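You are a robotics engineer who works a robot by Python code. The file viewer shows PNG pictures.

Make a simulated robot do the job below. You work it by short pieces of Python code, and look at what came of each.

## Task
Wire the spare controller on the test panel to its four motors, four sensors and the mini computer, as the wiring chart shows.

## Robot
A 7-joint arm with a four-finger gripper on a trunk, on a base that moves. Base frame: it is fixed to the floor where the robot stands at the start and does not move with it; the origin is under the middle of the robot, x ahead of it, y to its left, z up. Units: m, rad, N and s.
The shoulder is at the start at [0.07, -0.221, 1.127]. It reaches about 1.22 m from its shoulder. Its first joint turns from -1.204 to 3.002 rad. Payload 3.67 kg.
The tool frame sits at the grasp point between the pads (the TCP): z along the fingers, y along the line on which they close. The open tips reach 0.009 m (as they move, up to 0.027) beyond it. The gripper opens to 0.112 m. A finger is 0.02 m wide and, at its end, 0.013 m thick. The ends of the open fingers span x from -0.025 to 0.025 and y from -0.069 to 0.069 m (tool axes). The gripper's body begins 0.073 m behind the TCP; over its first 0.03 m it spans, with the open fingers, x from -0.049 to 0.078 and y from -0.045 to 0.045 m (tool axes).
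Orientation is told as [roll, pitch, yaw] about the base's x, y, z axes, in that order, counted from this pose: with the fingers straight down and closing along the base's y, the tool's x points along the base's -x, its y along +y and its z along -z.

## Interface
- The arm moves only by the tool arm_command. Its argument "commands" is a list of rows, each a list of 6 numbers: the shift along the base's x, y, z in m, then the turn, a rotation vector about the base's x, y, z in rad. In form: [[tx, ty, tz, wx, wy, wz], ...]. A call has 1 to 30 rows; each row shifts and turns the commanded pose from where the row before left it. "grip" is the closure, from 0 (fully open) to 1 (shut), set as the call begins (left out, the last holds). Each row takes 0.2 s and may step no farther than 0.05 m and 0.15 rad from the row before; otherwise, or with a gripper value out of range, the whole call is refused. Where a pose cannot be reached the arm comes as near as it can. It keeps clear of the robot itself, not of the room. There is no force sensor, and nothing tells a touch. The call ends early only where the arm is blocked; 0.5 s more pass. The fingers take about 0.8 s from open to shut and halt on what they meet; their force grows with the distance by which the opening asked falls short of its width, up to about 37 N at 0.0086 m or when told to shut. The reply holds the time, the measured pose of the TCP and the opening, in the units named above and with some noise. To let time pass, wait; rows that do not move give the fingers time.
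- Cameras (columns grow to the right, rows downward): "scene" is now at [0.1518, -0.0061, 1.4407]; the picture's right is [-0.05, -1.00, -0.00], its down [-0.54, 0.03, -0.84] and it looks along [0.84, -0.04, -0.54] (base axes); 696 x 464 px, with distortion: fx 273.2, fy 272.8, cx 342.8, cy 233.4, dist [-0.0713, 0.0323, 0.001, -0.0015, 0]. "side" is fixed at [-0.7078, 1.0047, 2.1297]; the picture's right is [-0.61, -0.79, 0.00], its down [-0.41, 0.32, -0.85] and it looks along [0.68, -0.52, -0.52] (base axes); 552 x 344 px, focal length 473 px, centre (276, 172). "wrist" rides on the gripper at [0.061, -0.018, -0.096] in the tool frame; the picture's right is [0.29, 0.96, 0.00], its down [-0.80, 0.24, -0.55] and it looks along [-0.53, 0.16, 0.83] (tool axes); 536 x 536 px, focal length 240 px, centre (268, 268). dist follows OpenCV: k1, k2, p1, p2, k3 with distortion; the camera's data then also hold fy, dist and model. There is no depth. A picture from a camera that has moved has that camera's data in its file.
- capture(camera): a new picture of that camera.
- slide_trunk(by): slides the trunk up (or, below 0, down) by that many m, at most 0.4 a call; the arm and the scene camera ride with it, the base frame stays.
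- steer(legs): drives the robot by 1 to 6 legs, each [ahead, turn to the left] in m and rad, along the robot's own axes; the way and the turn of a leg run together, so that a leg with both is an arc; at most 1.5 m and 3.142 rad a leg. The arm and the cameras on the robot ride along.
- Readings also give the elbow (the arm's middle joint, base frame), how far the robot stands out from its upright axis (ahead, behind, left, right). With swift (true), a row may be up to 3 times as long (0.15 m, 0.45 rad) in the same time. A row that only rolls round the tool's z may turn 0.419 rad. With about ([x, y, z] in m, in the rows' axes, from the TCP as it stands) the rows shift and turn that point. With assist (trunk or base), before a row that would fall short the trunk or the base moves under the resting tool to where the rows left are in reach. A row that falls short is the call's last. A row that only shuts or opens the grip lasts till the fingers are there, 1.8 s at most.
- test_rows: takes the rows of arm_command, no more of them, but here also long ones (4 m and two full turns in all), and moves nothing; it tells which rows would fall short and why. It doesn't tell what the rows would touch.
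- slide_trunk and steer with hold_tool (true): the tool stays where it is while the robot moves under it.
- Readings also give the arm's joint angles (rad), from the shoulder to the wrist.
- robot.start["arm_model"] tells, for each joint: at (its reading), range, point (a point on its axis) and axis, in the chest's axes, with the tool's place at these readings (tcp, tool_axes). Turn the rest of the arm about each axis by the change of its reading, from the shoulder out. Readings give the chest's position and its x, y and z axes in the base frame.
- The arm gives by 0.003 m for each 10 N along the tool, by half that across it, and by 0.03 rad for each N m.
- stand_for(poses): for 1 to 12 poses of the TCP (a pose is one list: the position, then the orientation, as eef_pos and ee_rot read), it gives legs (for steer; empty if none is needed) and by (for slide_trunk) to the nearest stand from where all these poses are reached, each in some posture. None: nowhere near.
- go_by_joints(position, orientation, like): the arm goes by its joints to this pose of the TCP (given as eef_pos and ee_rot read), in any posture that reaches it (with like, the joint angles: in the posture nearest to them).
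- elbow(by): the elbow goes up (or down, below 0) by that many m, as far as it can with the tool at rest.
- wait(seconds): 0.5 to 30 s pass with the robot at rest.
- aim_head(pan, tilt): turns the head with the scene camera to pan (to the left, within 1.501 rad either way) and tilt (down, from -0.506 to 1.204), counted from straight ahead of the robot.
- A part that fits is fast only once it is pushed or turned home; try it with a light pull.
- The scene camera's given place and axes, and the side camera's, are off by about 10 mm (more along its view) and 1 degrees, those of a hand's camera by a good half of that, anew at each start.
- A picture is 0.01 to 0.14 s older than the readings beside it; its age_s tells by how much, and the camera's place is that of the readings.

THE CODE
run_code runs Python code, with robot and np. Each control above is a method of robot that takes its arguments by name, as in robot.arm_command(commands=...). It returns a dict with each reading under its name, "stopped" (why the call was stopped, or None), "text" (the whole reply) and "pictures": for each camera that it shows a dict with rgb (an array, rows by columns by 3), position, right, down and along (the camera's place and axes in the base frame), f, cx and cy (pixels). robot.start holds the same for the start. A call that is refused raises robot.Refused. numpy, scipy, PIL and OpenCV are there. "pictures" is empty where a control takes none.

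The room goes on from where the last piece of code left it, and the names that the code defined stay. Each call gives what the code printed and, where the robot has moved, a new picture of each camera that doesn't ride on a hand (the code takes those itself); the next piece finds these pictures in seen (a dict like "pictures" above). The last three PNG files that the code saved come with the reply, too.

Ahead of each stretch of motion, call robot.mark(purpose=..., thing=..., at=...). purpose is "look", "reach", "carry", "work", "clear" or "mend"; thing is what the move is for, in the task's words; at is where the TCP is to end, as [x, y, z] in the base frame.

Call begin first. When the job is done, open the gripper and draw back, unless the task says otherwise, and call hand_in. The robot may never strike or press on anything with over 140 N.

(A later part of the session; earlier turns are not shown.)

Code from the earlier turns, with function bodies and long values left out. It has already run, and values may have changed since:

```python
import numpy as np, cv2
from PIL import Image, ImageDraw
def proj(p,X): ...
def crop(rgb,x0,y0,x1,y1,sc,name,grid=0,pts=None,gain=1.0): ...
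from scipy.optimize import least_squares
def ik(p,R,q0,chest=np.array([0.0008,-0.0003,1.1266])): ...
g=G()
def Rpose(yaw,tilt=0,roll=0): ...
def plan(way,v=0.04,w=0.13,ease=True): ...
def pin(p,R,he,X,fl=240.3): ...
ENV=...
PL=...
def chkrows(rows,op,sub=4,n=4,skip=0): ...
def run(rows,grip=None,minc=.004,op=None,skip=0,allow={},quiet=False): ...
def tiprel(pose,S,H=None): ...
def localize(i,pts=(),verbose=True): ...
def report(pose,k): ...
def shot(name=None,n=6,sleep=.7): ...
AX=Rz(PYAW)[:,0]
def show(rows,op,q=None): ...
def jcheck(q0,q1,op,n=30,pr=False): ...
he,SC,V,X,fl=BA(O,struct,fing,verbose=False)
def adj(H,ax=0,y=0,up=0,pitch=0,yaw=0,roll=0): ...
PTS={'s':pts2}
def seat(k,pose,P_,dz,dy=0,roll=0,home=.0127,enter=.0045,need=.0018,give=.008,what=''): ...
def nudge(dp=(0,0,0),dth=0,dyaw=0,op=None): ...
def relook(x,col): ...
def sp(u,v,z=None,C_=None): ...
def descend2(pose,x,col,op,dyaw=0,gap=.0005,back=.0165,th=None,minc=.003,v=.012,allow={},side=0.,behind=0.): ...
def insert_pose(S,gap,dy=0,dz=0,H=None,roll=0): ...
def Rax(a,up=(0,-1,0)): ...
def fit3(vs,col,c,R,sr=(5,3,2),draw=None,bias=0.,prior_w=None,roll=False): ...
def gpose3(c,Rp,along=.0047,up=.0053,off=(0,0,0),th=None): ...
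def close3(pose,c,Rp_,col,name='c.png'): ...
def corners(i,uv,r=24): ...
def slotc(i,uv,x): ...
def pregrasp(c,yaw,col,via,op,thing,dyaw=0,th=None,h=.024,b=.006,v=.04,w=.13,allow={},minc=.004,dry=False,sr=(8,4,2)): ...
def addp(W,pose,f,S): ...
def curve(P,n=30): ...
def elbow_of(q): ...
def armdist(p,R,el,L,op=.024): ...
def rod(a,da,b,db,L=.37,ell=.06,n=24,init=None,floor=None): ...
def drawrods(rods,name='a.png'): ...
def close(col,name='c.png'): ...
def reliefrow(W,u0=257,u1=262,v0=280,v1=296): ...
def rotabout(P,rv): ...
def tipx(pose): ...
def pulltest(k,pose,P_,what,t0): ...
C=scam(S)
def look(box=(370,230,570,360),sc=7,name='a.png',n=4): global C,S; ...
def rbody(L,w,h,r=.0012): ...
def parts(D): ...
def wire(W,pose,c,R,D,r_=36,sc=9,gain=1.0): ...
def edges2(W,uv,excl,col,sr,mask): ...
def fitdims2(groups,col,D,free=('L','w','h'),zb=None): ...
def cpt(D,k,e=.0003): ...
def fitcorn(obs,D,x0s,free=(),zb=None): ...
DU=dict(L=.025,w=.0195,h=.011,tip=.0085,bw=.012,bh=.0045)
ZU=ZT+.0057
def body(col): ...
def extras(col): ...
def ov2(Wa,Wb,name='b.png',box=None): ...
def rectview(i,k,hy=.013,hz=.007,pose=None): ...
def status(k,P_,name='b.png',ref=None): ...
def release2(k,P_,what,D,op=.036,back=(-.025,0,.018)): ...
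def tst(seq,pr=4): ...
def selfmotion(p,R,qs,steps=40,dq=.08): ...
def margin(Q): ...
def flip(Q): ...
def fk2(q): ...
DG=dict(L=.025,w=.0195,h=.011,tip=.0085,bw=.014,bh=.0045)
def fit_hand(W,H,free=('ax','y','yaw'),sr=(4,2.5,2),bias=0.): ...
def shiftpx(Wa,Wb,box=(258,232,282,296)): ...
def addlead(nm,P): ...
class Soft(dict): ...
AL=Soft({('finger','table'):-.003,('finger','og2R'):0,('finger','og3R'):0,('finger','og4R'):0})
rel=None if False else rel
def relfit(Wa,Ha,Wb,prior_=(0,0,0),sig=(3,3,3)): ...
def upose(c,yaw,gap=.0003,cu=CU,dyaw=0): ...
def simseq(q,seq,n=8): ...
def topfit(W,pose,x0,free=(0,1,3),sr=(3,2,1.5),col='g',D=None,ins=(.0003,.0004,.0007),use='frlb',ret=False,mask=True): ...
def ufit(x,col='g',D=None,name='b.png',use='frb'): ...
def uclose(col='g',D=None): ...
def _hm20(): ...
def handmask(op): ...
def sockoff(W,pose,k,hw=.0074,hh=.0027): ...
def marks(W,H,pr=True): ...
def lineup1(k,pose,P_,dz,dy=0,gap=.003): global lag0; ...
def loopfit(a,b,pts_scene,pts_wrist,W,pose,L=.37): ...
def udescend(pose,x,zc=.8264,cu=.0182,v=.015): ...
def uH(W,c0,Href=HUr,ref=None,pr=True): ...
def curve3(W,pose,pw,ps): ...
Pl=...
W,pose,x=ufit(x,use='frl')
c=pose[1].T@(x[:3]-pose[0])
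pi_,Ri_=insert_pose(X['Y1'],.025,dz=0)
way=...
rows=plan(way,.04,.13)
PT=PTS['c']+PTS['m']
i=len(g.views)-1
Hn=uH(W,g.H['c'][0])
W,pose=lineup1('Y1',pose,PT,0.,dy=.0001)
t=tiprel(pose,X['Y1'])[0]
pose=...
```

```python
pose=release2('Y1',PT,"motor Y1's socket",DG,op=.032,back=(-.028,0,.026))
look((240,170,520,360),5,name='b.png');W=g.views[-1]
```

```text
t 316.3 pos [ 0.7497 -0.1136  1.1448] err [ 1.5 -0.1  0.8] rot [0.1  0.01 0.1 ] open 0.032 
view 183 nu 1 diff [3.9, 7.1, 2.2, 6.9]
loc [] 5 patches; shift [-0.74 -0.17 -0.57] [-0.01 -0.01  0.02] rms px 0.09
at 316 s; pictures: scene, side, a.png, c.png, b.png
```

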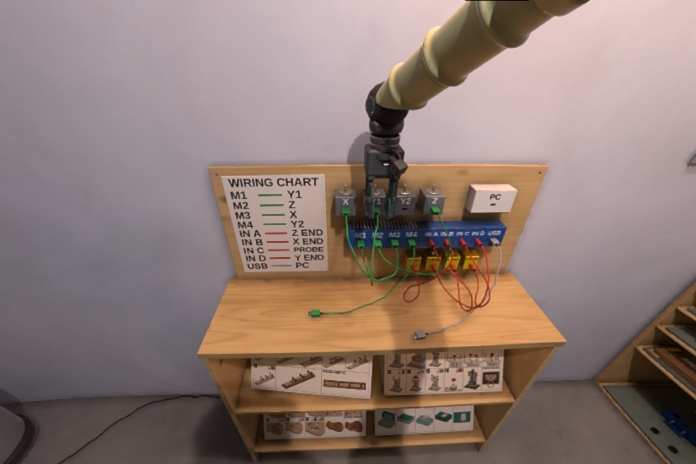

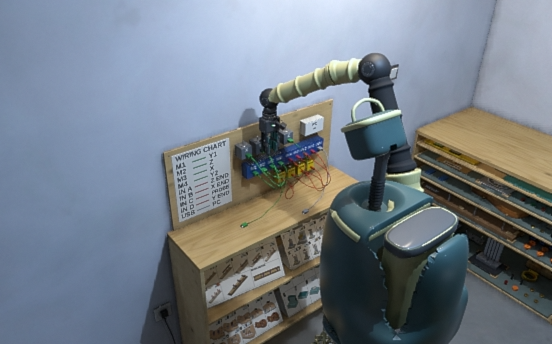

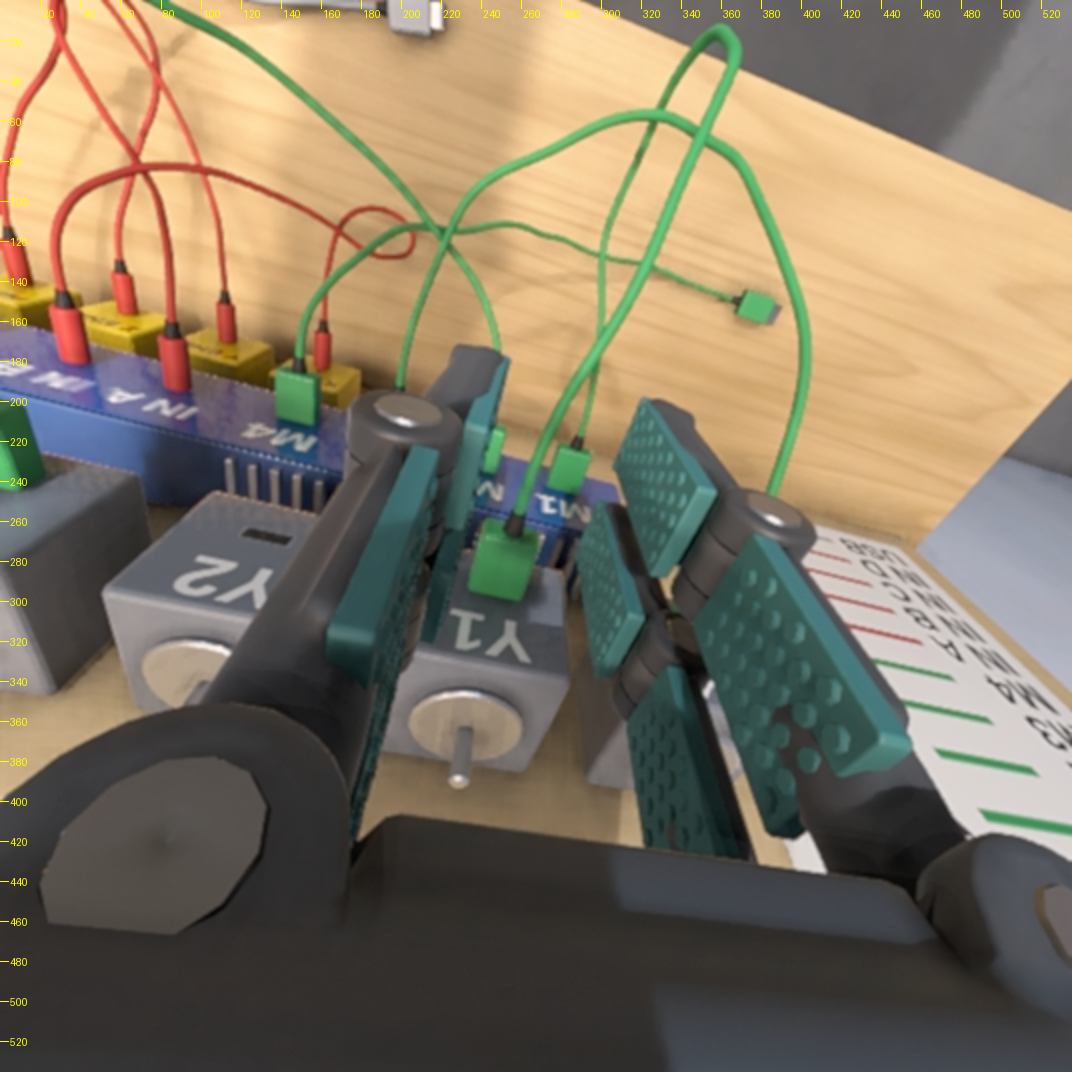

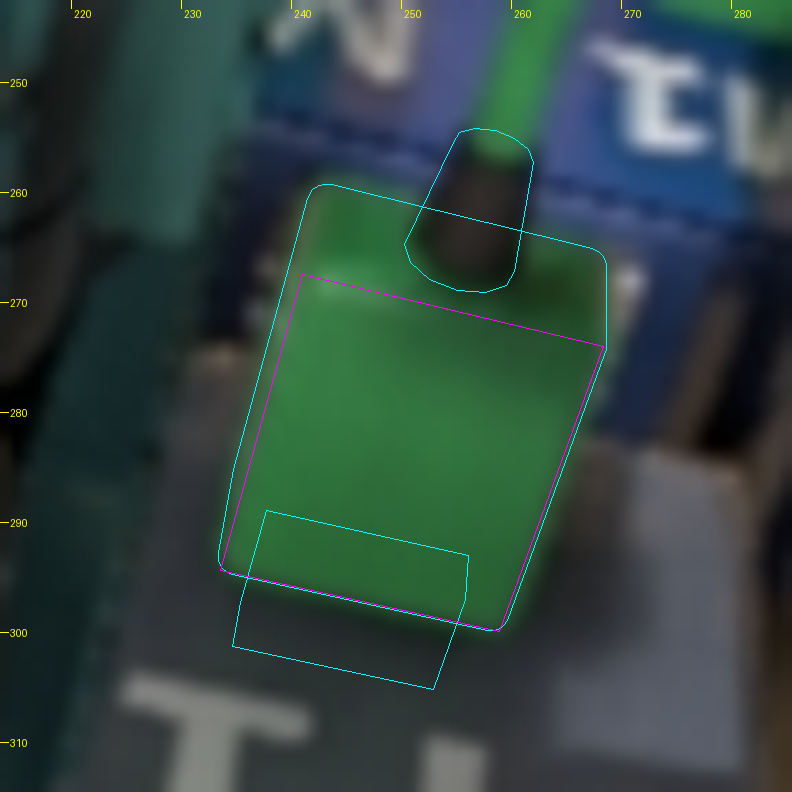

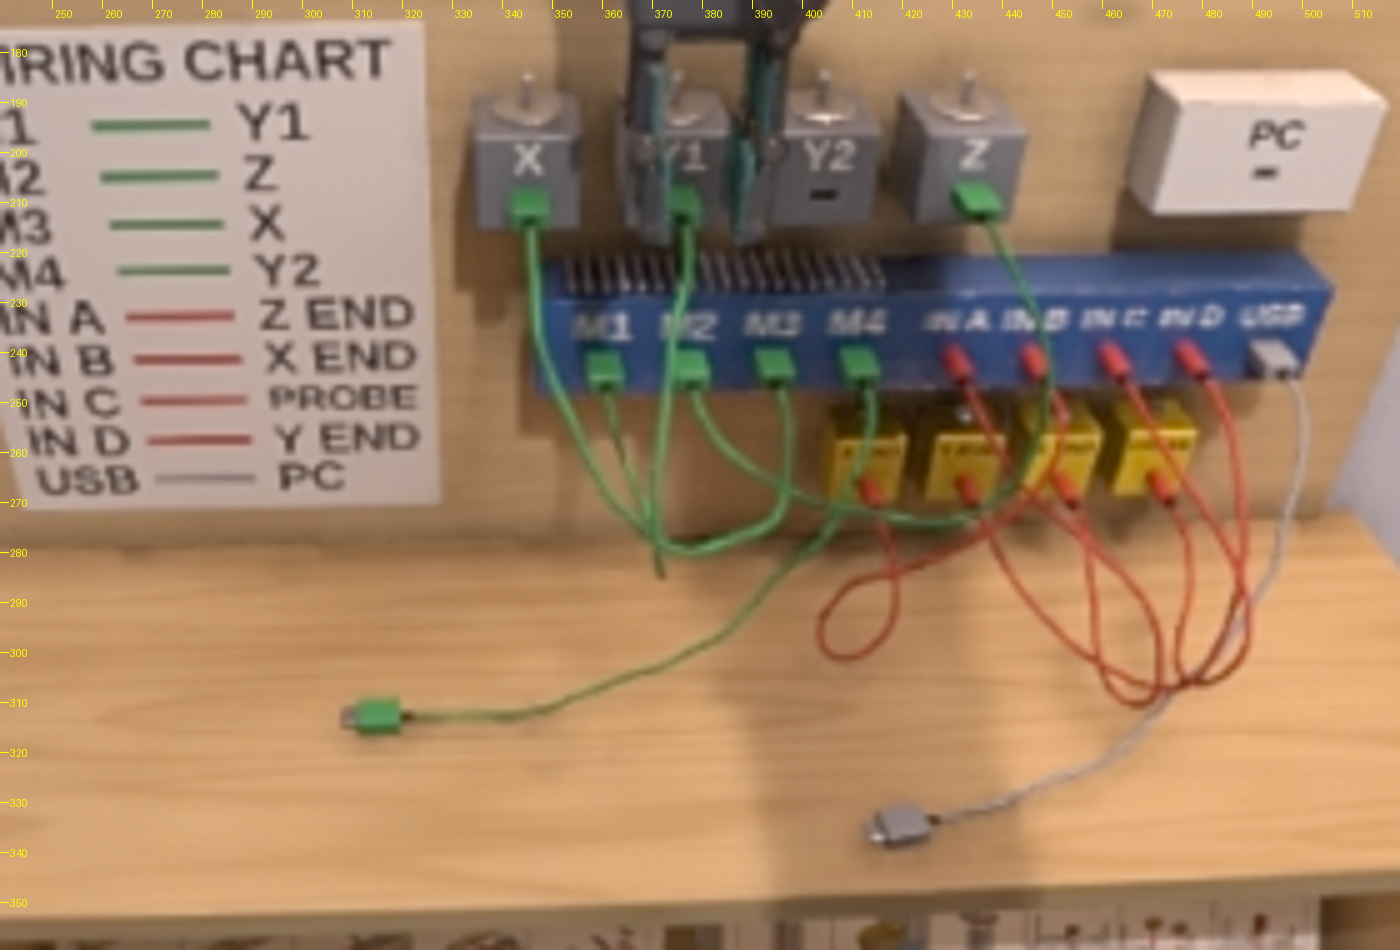

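```python
def wray(pose,u):
    cw=pose[0]+pose[1]@he[0];Rc=pose[1]@he[1];q=least_squares(lambda a:pin(*pose,he,(cw+Rc@np.r_[a,1]*.2)[None])[0]-u,[0,0]).x;return cw,Rc@np.r_[q,1]
cw,d=wray(pose,(358,14));P=cw+np.outer(np.arange(.1,.45,.001),d);uv=np.array(proj(C,P))
for v in (275,280,285): j=np.abs(uv[:,1]-v).argmin();print(v,uv[j].round(1),P[j].round(3))
for ell in (.09,.11,.13):
    Pl=rod(rel('M1'),-AX,rel('Y1'),-AX,ell=ell);uv=pin(*pose,he,Pl);j=uv[:,1].argmin();us=np.array(proj(C,Pl));k=us[:,1].argmax();print(ell,uv[j].round(0),us[k].round(0),Pl[:,0].min().round(3),Pl[:,2].min().round(3))
Pl=rod(rel('M1'),-AX,rel('Y1'),-AX,ell=.11);addlead('l1',Pl)
x=np.r_[.7102,.0565,ZU,np.radians(90),0,0]
p1,R1=upose(x[:3],x[3])
way=[(np.array([.712,-.01,1.15]),Rpose(24,0)),(np.array([.705,.09,1.04]),Rpose(62,0)),(np.array([.71,.078,.91]),Rpose(86,0)),(p1+[0,0,.03],R1)]
rows=plan(way,.048,.14);q0=np.array(g.last['joint angles']);show(rows,.032,q0)
print([(k,round(v[0]*1e3),v[1]) for k,v in chkrows(rows,.032)[0][:10]])
```

```text
275 [372.  274.9] [ 0.634 -0.09   1.017]
280 [370.8 280.1] [ 0.63  -0.088  1.004]
285 [369.6 285.2] [ 0.627 -0.085  0.992]
0.09 [301.  20.] [374. 286.] 0.642 0.948
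0.11 [324.   2.] [371. 283.] 0.635 0.962
0.13 [338.  -6.] [370. 281.] 0.633 0.968
14 every row is in reach [(('forearm', 'l3_18'), 11, 14), (('finger', 'plugY1'), 16, 1), (('finger', 'og1L'), 19, 14)]
[[ 2.67  0.11  0.37  1.68 -0.3  -1.06  0.36  0.  ]
 [ 2.64  0.08  0.53  1.69 -0.35 -1.08  0.16  0.  ]
 [ 2.53  0.04  0.65  1.68 -0.45 -1.02 -0.07  0.  ]
 [ 2.39  0.03  0.68  1.71 -0.6  -0.91 -0.33  0.  ]
 [ 2.23  0.05  0.62  1.75 -0.78 -0.76 -0.55  0.  ]]
[(('forearm', 'l3_18'), 11, 14), (('finger', 'plugY1'), 16, 1), (('finger', 'og1L'), 19, 14), (('finger', 'l1_21'), 21, 1), (('forearm', 'l3_21'), 23, 14), (('finger', 'l3_21'), 24, 2), (('finger', 'l1_18'), 25, 1), (('finger', 'plugX'), 25, 2), (('wrist', 'l3_18'), 26, 14), (('wrist', 'l3_21'), 28, 14)]
at 316 s; pictures: scene, side
```

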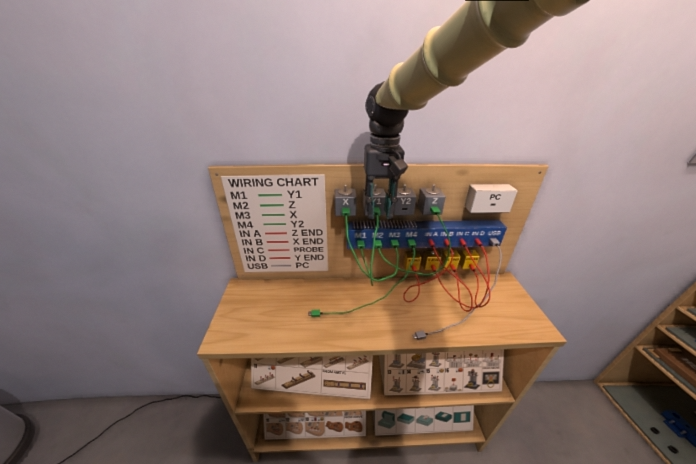

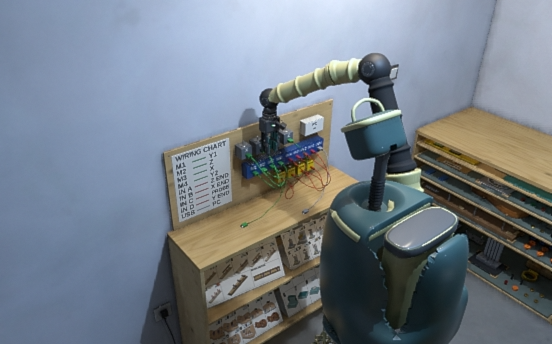

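```python
robot.mark(purpose='reach',thing="free plug of M4's green lead (for motor Y2)",at=p1.tolist())
r=run(rows,grip=1-.028/.112,allow=AL)
W,pose,x=ufit(x,use='frl');crop(W['rgb'],0,0,536,536,2,'a.png',20,gain=1.2)
print(jcheck(np.array(g.last['joint angles']),ik(p1,R1,np.array(g.last['joint angles']))[0],.028,n=3))
```

```text
clear [('forearm/l3_18', 11.5, 14), ('finger/plugY1', 16.2, 1), ('finger/og1L', 19.3, 14)] rows 14
t 319.5 pos [0.7118 0.0376 0.8565] err [ 1.6 -0.4 -0.6] rot [ 0.   -0.06  0.01] open 0.0281 ('q', [2.21, 0.068, 0.599, 1.763, -0.81, -0.733, -0.569], 'el', [0.5084, -0.2356, 1.4183], 'ch', [0.0015, -0.001, 1.1316])
view 184 nu 1 diff [5.7, 17.3, 7.7, 4.7]
topfit [0.7102 0.0567 0.8062] [90.2  0.   0. ] {'f': (11, -0.01), 'r': (11, -0.2), 'l': (11, -0.2)}
centre in tool [-18.26   0.86  50.44] dyaw 0.2 tilt 0.15 cmd z 0.8571 est z 0.8566
[(('forearm', 'l3_18'), -9, np.float64(1.0)), (('finger', 'og1L'), 0, np.float64(0.67)), (('finger', 'table'), 0, np.float64(1.0)), (('forearm', 'l3_15'), 8, np.float64(1.0))]
at 319 s; pictures: scene, side, b.png, a.png
```

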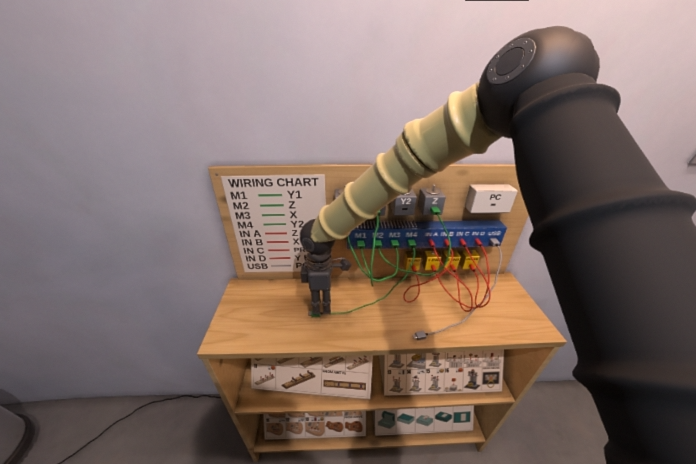

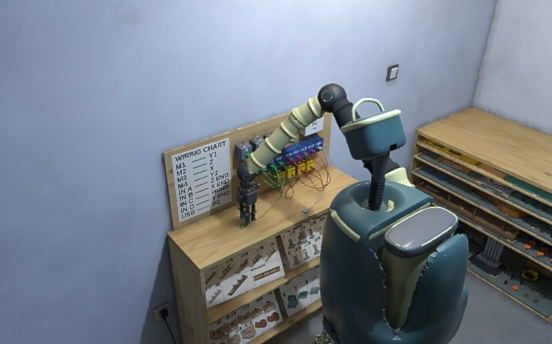

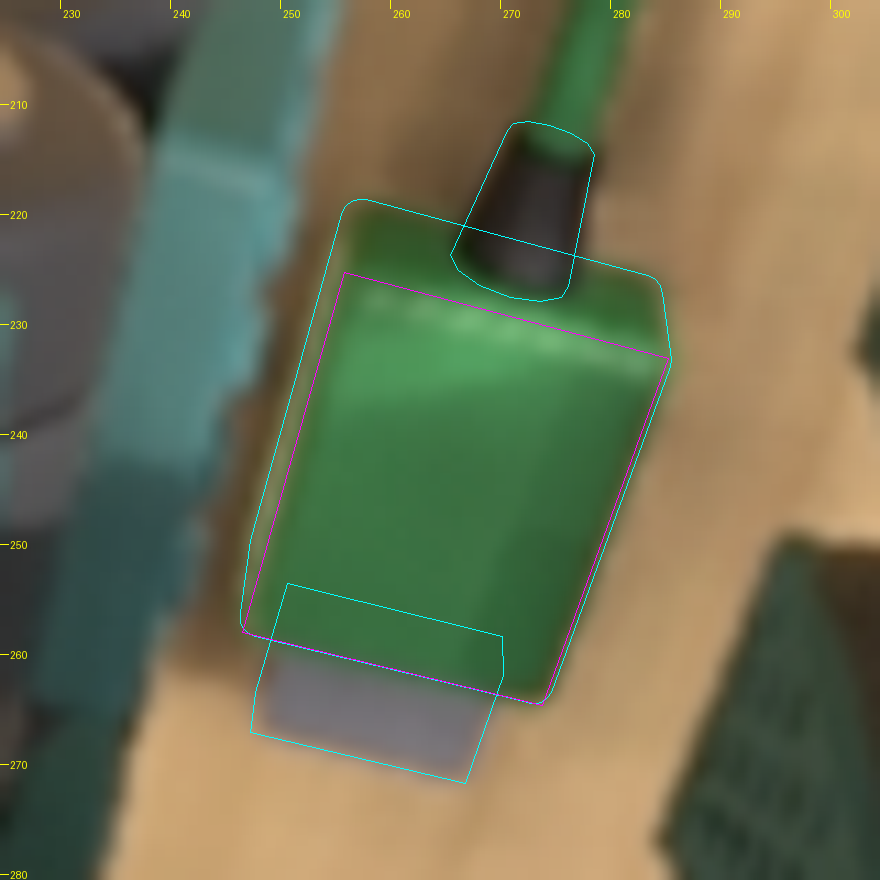

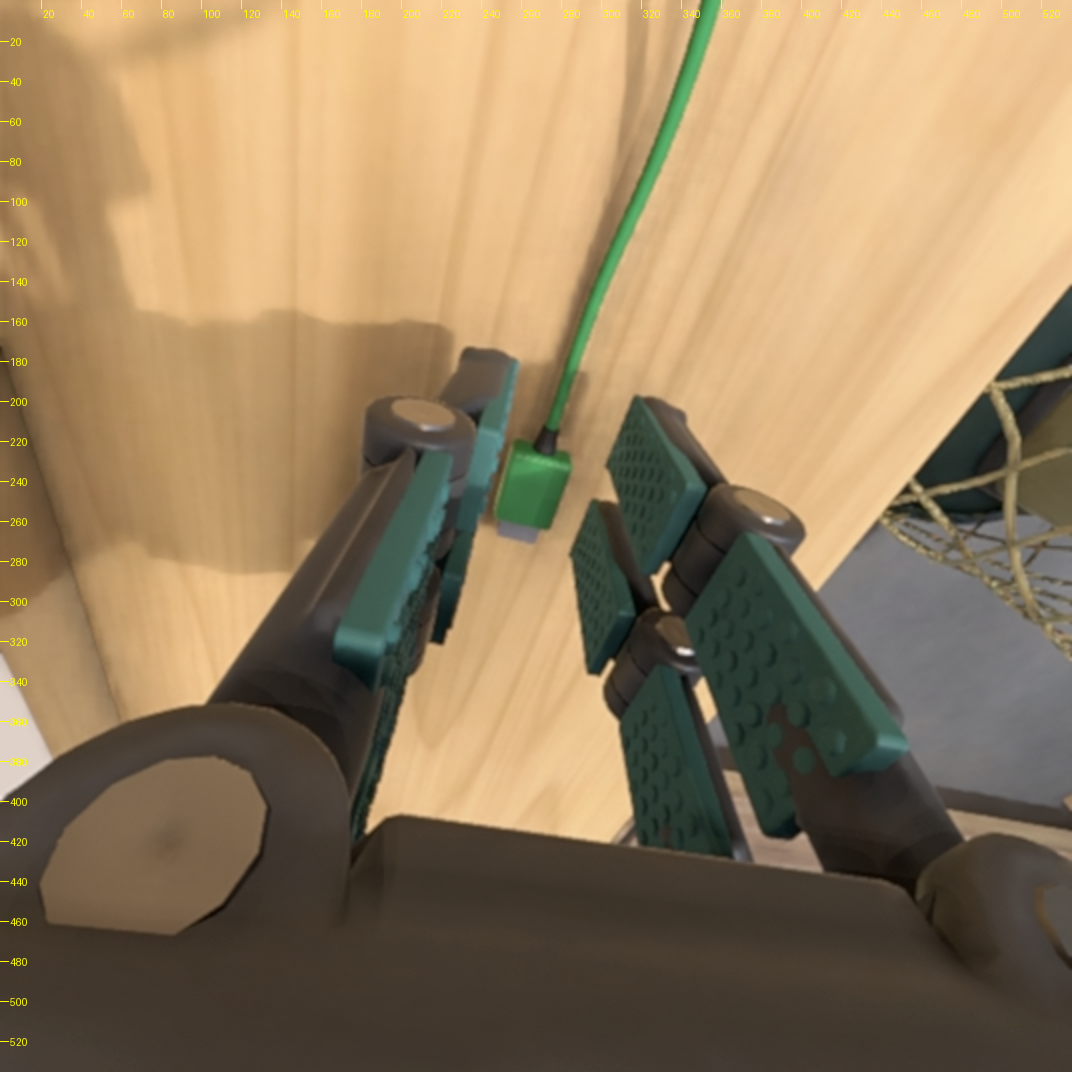

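```python
del ENV['og1L']
r=udescend(pose,x)
W,pose,x=ufit(x,use='frl')
c=pose[1].T@(x[:3]-pose[0])
if -.0205<c[0]<-.0168 and abs(c[1])<.003 and abs(c[2]-.0212)<.0018:
    uclose();g.H=uH(g.ref,g.H['c'][0]+.0003)
    for k in [k for k in ENV if k.startswith('l4')]: del ENV[k]
    ENV['l1_tip']=(.622,.65,-.095,-.075,.965,1.04)
    pi_,Ri_=insert_pose(X['Y2'],.025,dz=0);print(pi_)
    way=[(g.p+[-.008,.002,.035],g.R),(np.array([.625,.028,.90]),Rpose(64,0)),(np.array([.555,-.075,.935]),Rpose(38,0)),(np.array([.585,-.185,1.02]),Rpose(12,0)),(np.array([.68,-.195,1.108]),Rpose(0,0)),(pi_,Ri_)]
    rows=plan(way,.04,.13);show(rows,.02,np.array(g.last['joint angles']))
    print([(k,round(v[0]*1e3),v[1]) for k,v in chkrows(rows,.02)[0][:10]])
```

```text
clear [('forearm/l3_18', -8.0, 4), ('finger/table', -0.5, 4), ('forearm/l3_15', 8.8, 4)] rows 4
t 320.5 pos [0.7094 0.0384 0.8275] err [0.  0.2 1.1] rot [ 0.   -0.06 -0.17] open 0.0281 ('q', [2.176, 0.042, 0.574, 1.758, -0.824, -0.691, -0.553], 'el', [0.5143, -0.2225, 1.4046], 'ch', [0.0013, -0.001, 1.1317])
view 185 nu 1 diff [6.0, 9.7, 4.7, 12.1]
topfit [0.7093 0.0557 0.8062] [89.3  0.   0. ] {'f': (11, -0.01), 'r': (11, -0.38), 'l': (11, -0.72)}
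centre in tool [-16.94  -0.73  20.95] dyaw -0.7 tilt 0.03 cmd z 0.8264 est z 0.8272
t 321.2 pos [0.7095 0.0384 0.8273] err [0.1 0.2 0.9] rot [ 0.12  0.   -0.11] open 0.0202 
view 186 nu 1 diff [4.3, 12.1, 8.2, 3.5]
[-16.93672971   0.          20.94549273] [[-1.  0.  0.]
 [ 0.  1.  0.]
 [-0.  0. -1.]]
H c [-17.44   0.    21.2 ] vs ref {'front': -0.55, 'hl': 0.05, 'relief': 0.0, 'tip': -0.6}
[ 0.74513938 -0.1944408   1.11798007]
18 every row is in reach [(('forearm', 'l3_18'), -5, 1), (('cam', 'l3_12'), 2, 4), (('finger', 'table'), 6, 1)]
[[ 2.22  0.06  0.6   1.78 -0.81 -0.72 -0.56  0.  ]
 [ 2.37  0.02  0.56  1.93 -0.69 -0.65 -0.25  0.  ]
 [ 2.54  0.02  0.47  2.14 -0.57 -0.53  0.02  0.  ]
 [ 2.69  0.13  0.31  2.24 -0.48 -0.54  0.15  0.  ]
 [ 2.8   0.19  0.2   2.15 -0.37 -0.72  0.24  0.  ]
 [ 2.76  0.17  0.19  1.87 -0.28 -0.93  0.29  0.  ]]
[(('forearm', 'l3_18'), -5, 1), (('cam', 'l3_12'), 2, 4), (('finger', 'table'), 6, 1), (('cam', 'l3_15'), 12, 4), (('box', 'l1_tip'), 12, 10), (('forearm', 'l3_15'), 12, 1), (('cam', 'l1_tip'), 12, 6), (('palm', 'l1_tip'), 13, 9), (('forearm', 'l3_21'), 15, 1), (('knuckle', 'l1_tip'), 19, 9)]
at 321 s; pictures: scene, side, b.png, c.png
```

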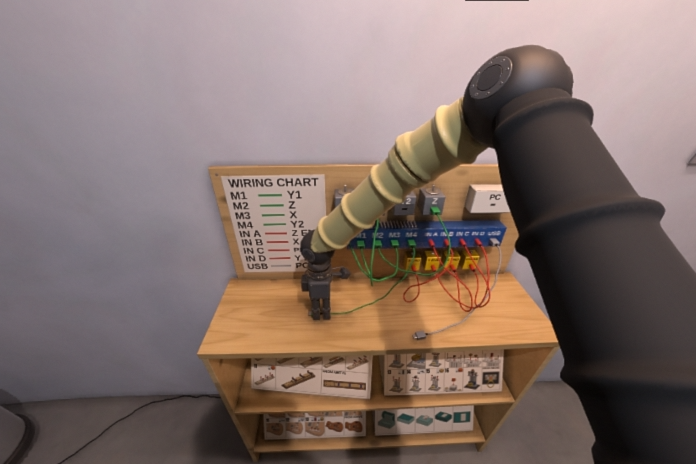

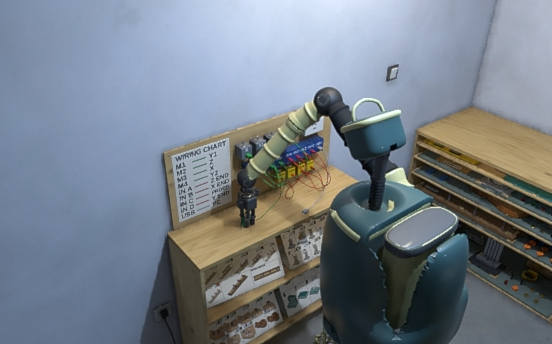

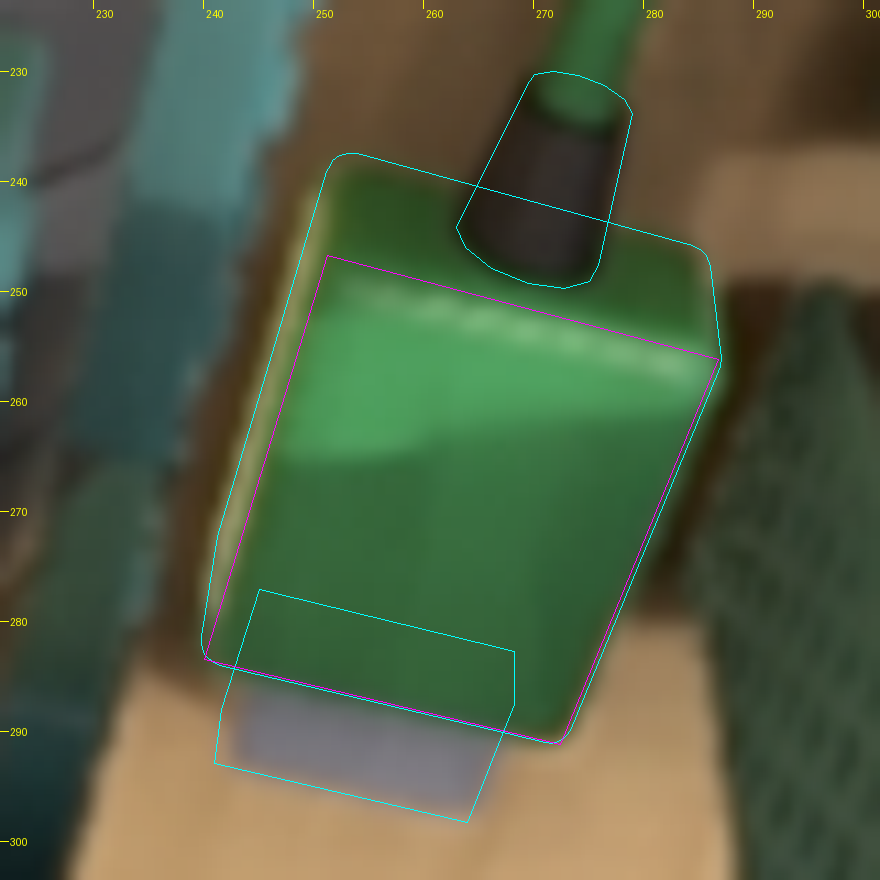

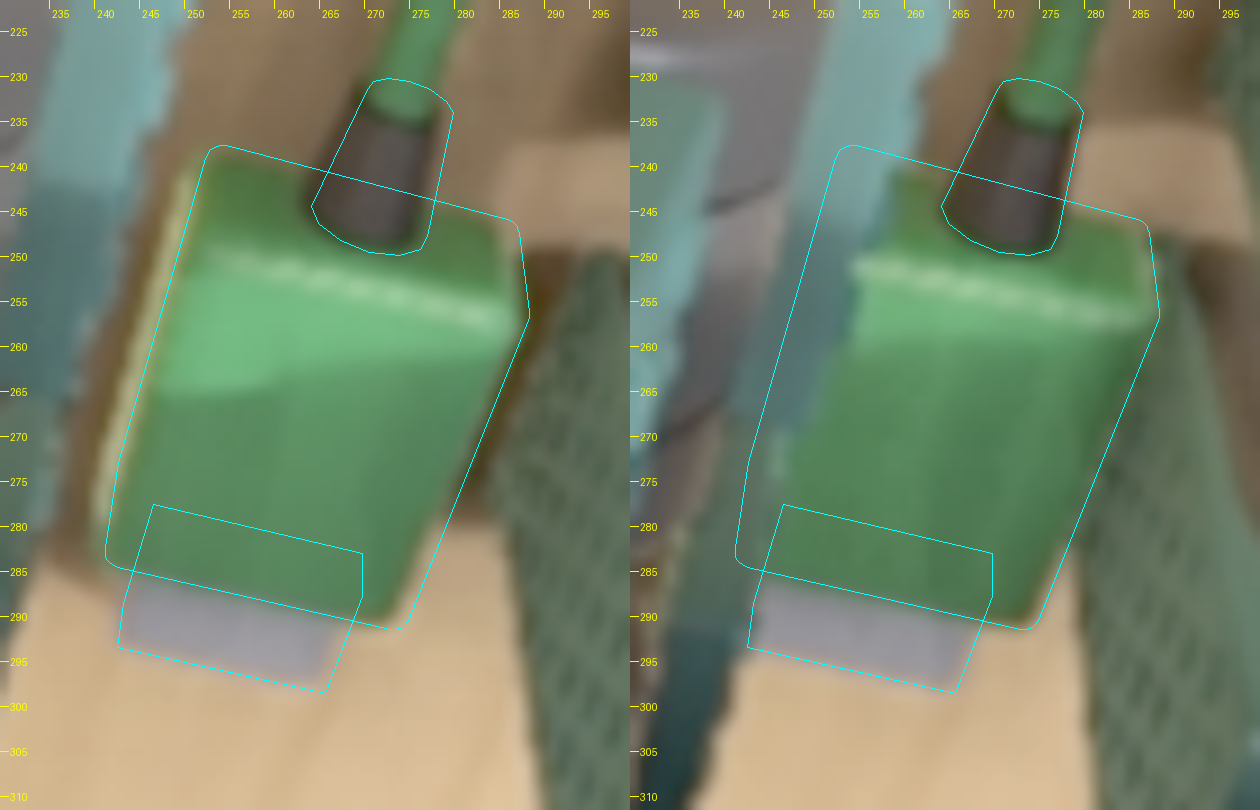

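```python
way=[(g.p+[-.012,.002,.028],g.R),(np.array([.628,.03,.885]),Rpose(64,0)),(np.array([.556,-.078,.93]),Rpose(40,0)),(np.array([.585,-.185,1.02]),Rpose(13,0)),(np.array([.68,-.195,1.108]),Rpose(0,0)),(pi_,Ri_)]
rows=plan(way,.04,.13);show(rows,.02)
robot.mark(purpose='carry',thing="plug of M4's green lead to motor Y2",at=pi_.tolist())
r=run(rows,allow=AL,minc=.002)
PT=PTS['c']+PTS['m']
W=shot('a.png');i=len(g.views)-1;pose=localize(i,PT);Hn=uH(W,g.H['c'][0]);report(pose,'Y2');ov2(g.ref,W,'b.png');sockoff(W,pose,'Y2')
Image.fromarray(np.hstack([rectview(i,'Y2'),rectview(158,'X')])).save('c.png')
```

```text
18 every row is in reach [(('forearm', 'l3_18'), -5, 1), (('cam', 'l3_12'), 3, 4), (('finger', 'table'), 6, 1)]
clear [('forearm/l3_18', -5.1, 1), ('cam/l3_12', 2.5, 4), ('finger/table', 5.6, 1)] rows 18
t 325.3 pos [ 0.7439 -0.1937  1.1173] err [-1.2  0.7 -0.7] rot [-0.17  0.02 -0.03] open 0.0204 ('q', [2.667, 0.173, 0.222, 1.728, -0.307, -0.993, 0.297], 'el', [0.335, -0.3033, 1.5709], 'ch', [0.0012, -0.0012, 1.1316])
view 187 nu 1 diff [1.9, 6.3, 0.8, 1.2]
loc [] 7 patches; shift [-0.75 -0.7  -0.36] [-0.07 -0.02  0.03] rms px 0.12
H c [-17.34   0.    21.2 ] vs ref {'front': 0.0, 'hl': 0.0, 'relief': -0.05, 'tip': 1.85}
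tip vs Y2 mm [-26.8    0.32  -0.38] deg [-0.25 -0.04  0.05]
Y2 offset y,z mm [ 0.38 -0.1 ] size 13.95 4.7
at 325 s; pictures: scene, side, a.png, b.png, c.png
```

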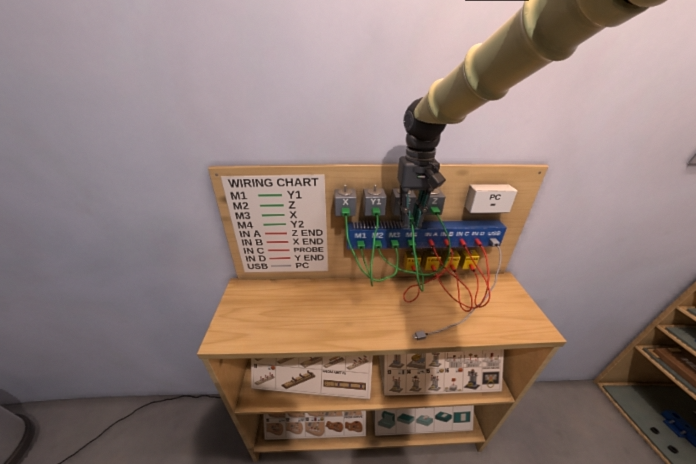

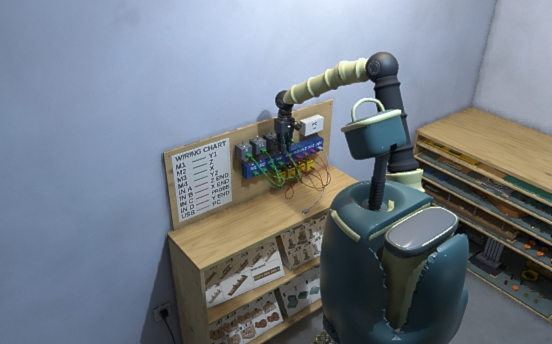

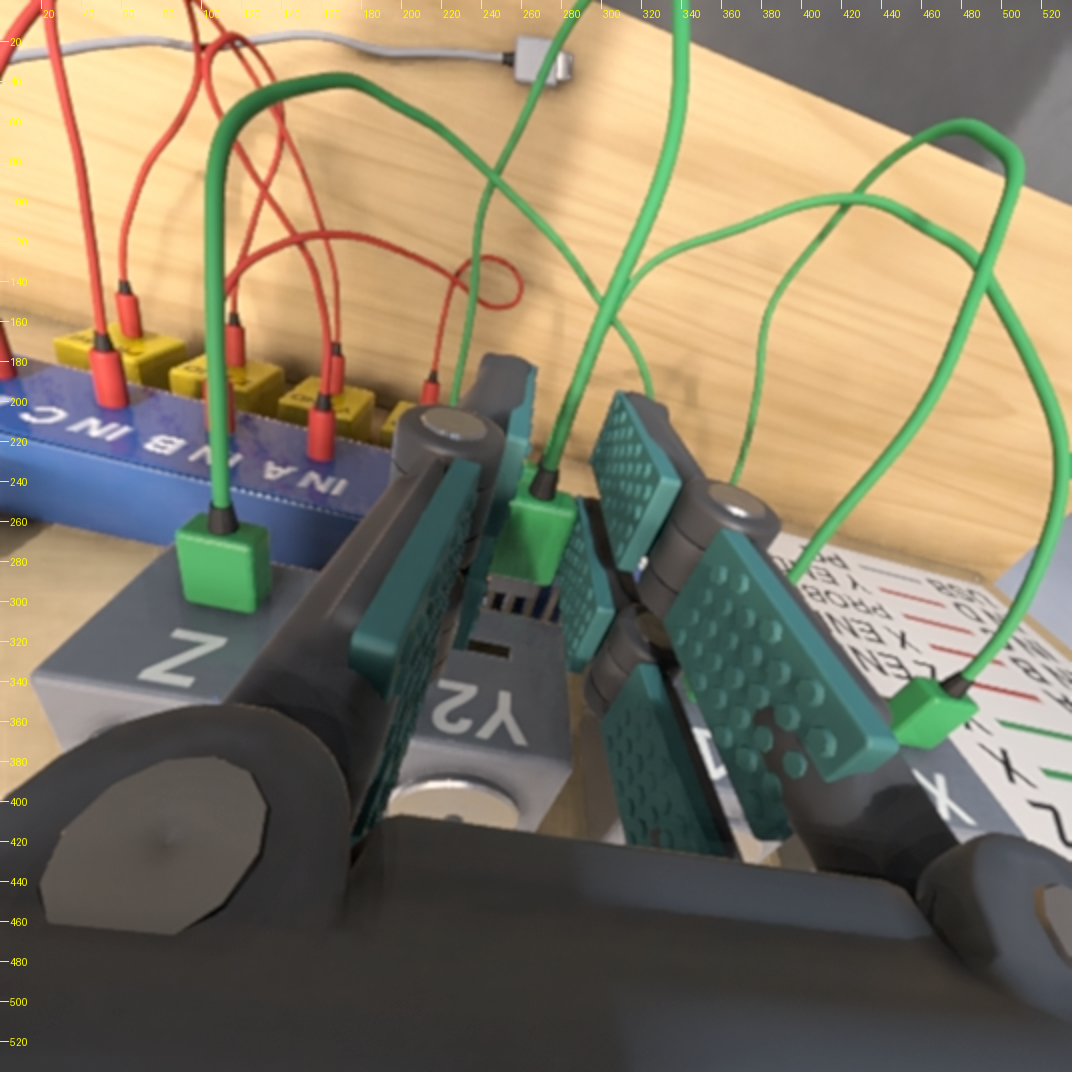

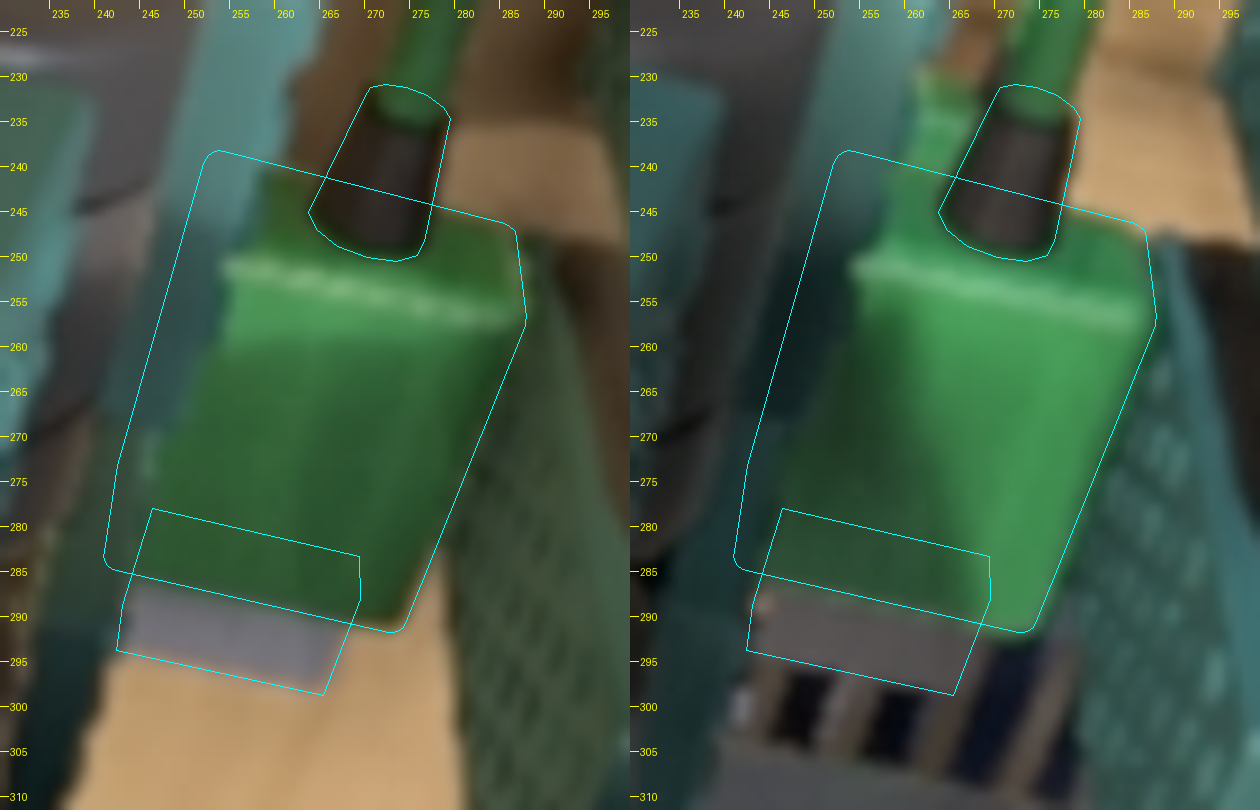

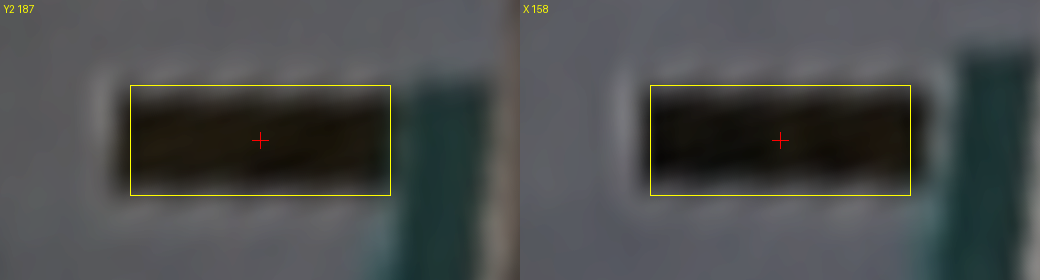

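```python
g.H=Hn
robot.mark(purpose='carry',thing="plug of M4's green lead to motor Y2",at=insert_pose(X['Y2'],.003)[0].tolist())
W,pose=lineup1('Y2',pose,PT,-.0001,dy=.0001)
t=tiprel(pose,X['Y2'])[0]
if abs(t[1])<.002 and abs(t[2])<.002:
    pose,ok=seat('Y2',pose,PT,-.0001,dy=.0001,home=.008,enter=.005,need=.0012,give=.0078,what="motor Y2's socket");print(ok)
```

```text
t 326.2 pos [ 0.7685 -0.195   1.1175] err [-0.5 -0.2 -0.8] rot [-0.35  0.11  0.01] open 0.0204 
view 188 nu 1 diff [6.4, 0.8, 4.1, 15.0]
loc [] 7 patches; shift [-0.7  -0.13 -0.3 ] [-0.02 -0.02  0.02] rms px 0.15
tip vs Y2 mm [-2.47  0.11 -1.08] deg [-0.2   0.03  0.05]
t 327.0 pos [ 0.7723 -0.1937  1.1172] err [-4.2  1.1 -2. ] rot [0.23 0.45 0.12] open 0.0204 
view 189 nu 1 diff [1.7, 11.2, 1.4, 6.0]
loc [] 5 patches; shift [-0.29 -1.01  0.6 ] [-0.03  0.02 -0.02] rms px 0.05
tip vs Y2 mm [ 2.31 -0.47 -0.02] deg [0.31 0.46 0.16]
give [ 2.5  0.8 -0.4]
t 328.0 pos [ 0.7784 -0.1946  1.1186] err [-8.9  0.3 -0.6] rot [0.23 0.91 0.06] open 0.0199 
view 190 nu 1 diff [10.8, 5.0, 15.9, 4.6]
loc [] 5 patches; shift [ 0.32 -0.13 -0.4 ] [ 0.02 -0.01  0.01] rms px 0.04
tip vs Y2 mm [ 8.04 -0.34 -0.15] deg [0.34 0.95 0.04]
give [ 7.4  0.6 -0.6]
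t 328.9 pos [ 0.779  -0.1947  1.1182] err [ 1.6  0.1 -1. ] rot [ 0.22 -0.    0.07] open 0.0199 
view 191 nu 1 diff [2.1, 4.9, 1.1, 3.5]
loc [] 5 patches; shift [-0.12 -0.57 -0.14] [-0.03 -0.   -0.01] rms px 0.05
tip vs Y2 mm [ 8.02 -0.33 -0.04] deg [ 0.33 -0.04  0.03]
give [-2.1  0.6 -0. ]
True
at 329 s; pictures: scene, side, b.png
```

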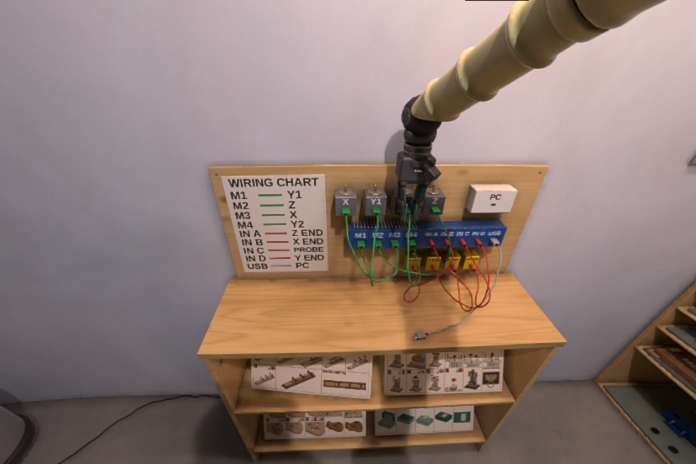

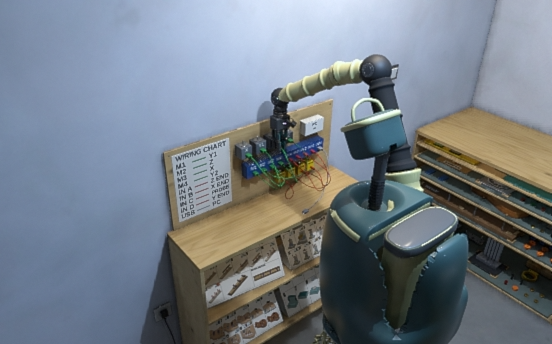

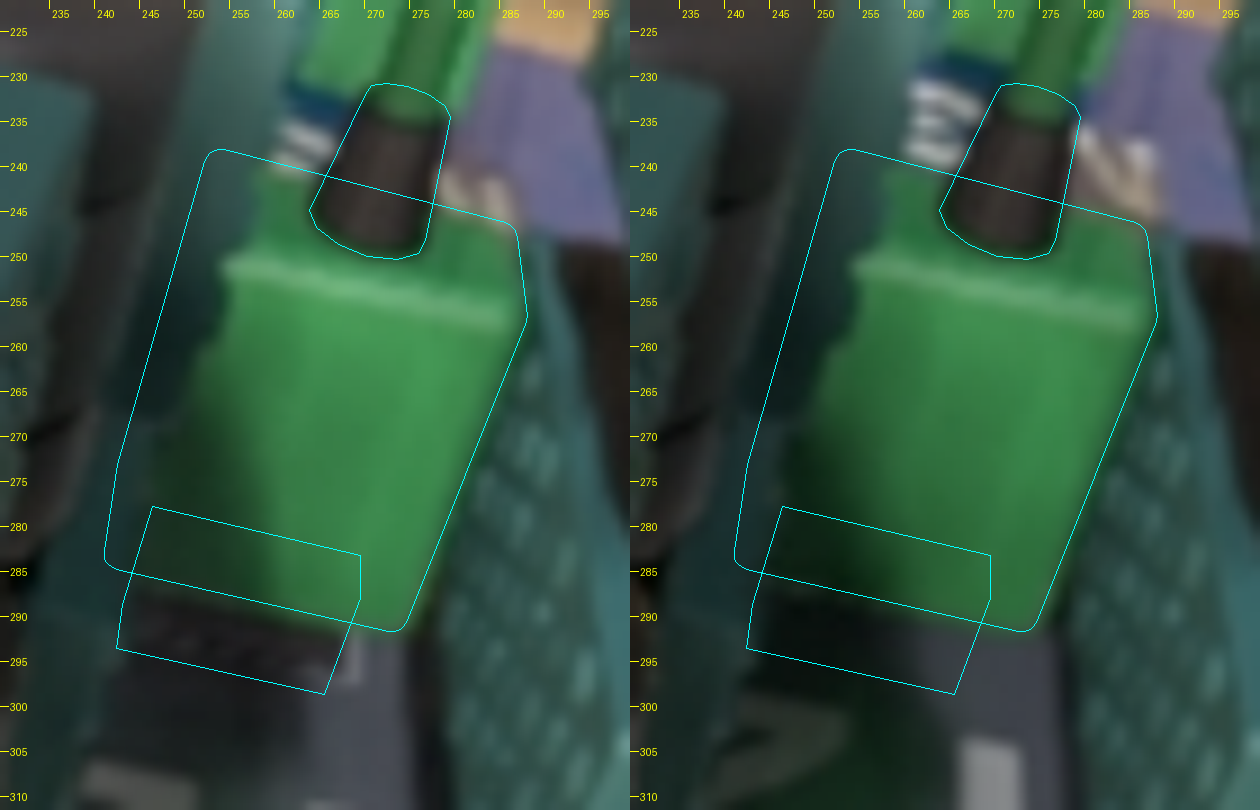

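```python
pose=release2('Y2',PT,"motor Y2's socket",DG,op=.032,back=(-.028,0,.026))
look((320,170,540,360),6,name='b.png');W=g.views[-1]
print(DU,PL)
```

```text
t 330.5 pos [ 0.748  -0.1963  1.1457] err [-1.4 -1.5  0.5] rot [ 0.22 -0.12  0.07] open 0.0321 
view 192 nu 1 diff [11.9, 8.8, 4.5, 4.3]
loc [] 4 patches; shift [-0.34  0.02 -0.7 ] [-0.07 -0.03  0.07] rms px 0.13
{'L': 0.025, 'w': 0.0195, 'h': 0.011, 'tip': 0.0085, 'bw': 0.012, 'bh': 0.0045} {'r': {'L': 0.024, 'w': 0.011, 'h': 0.011, 'tip': 0.014}, 'g': {'L': 0.025, 'w': 0.0195, 'h': 0.011, 'tip': 0.0085}, 'u': {'L': 0.025, 'w': 0.0195, 'h': 0.011, 'tip': 0.0085}}
at 330 s; pictures: scene, side, a.png, c.png, b.png
```

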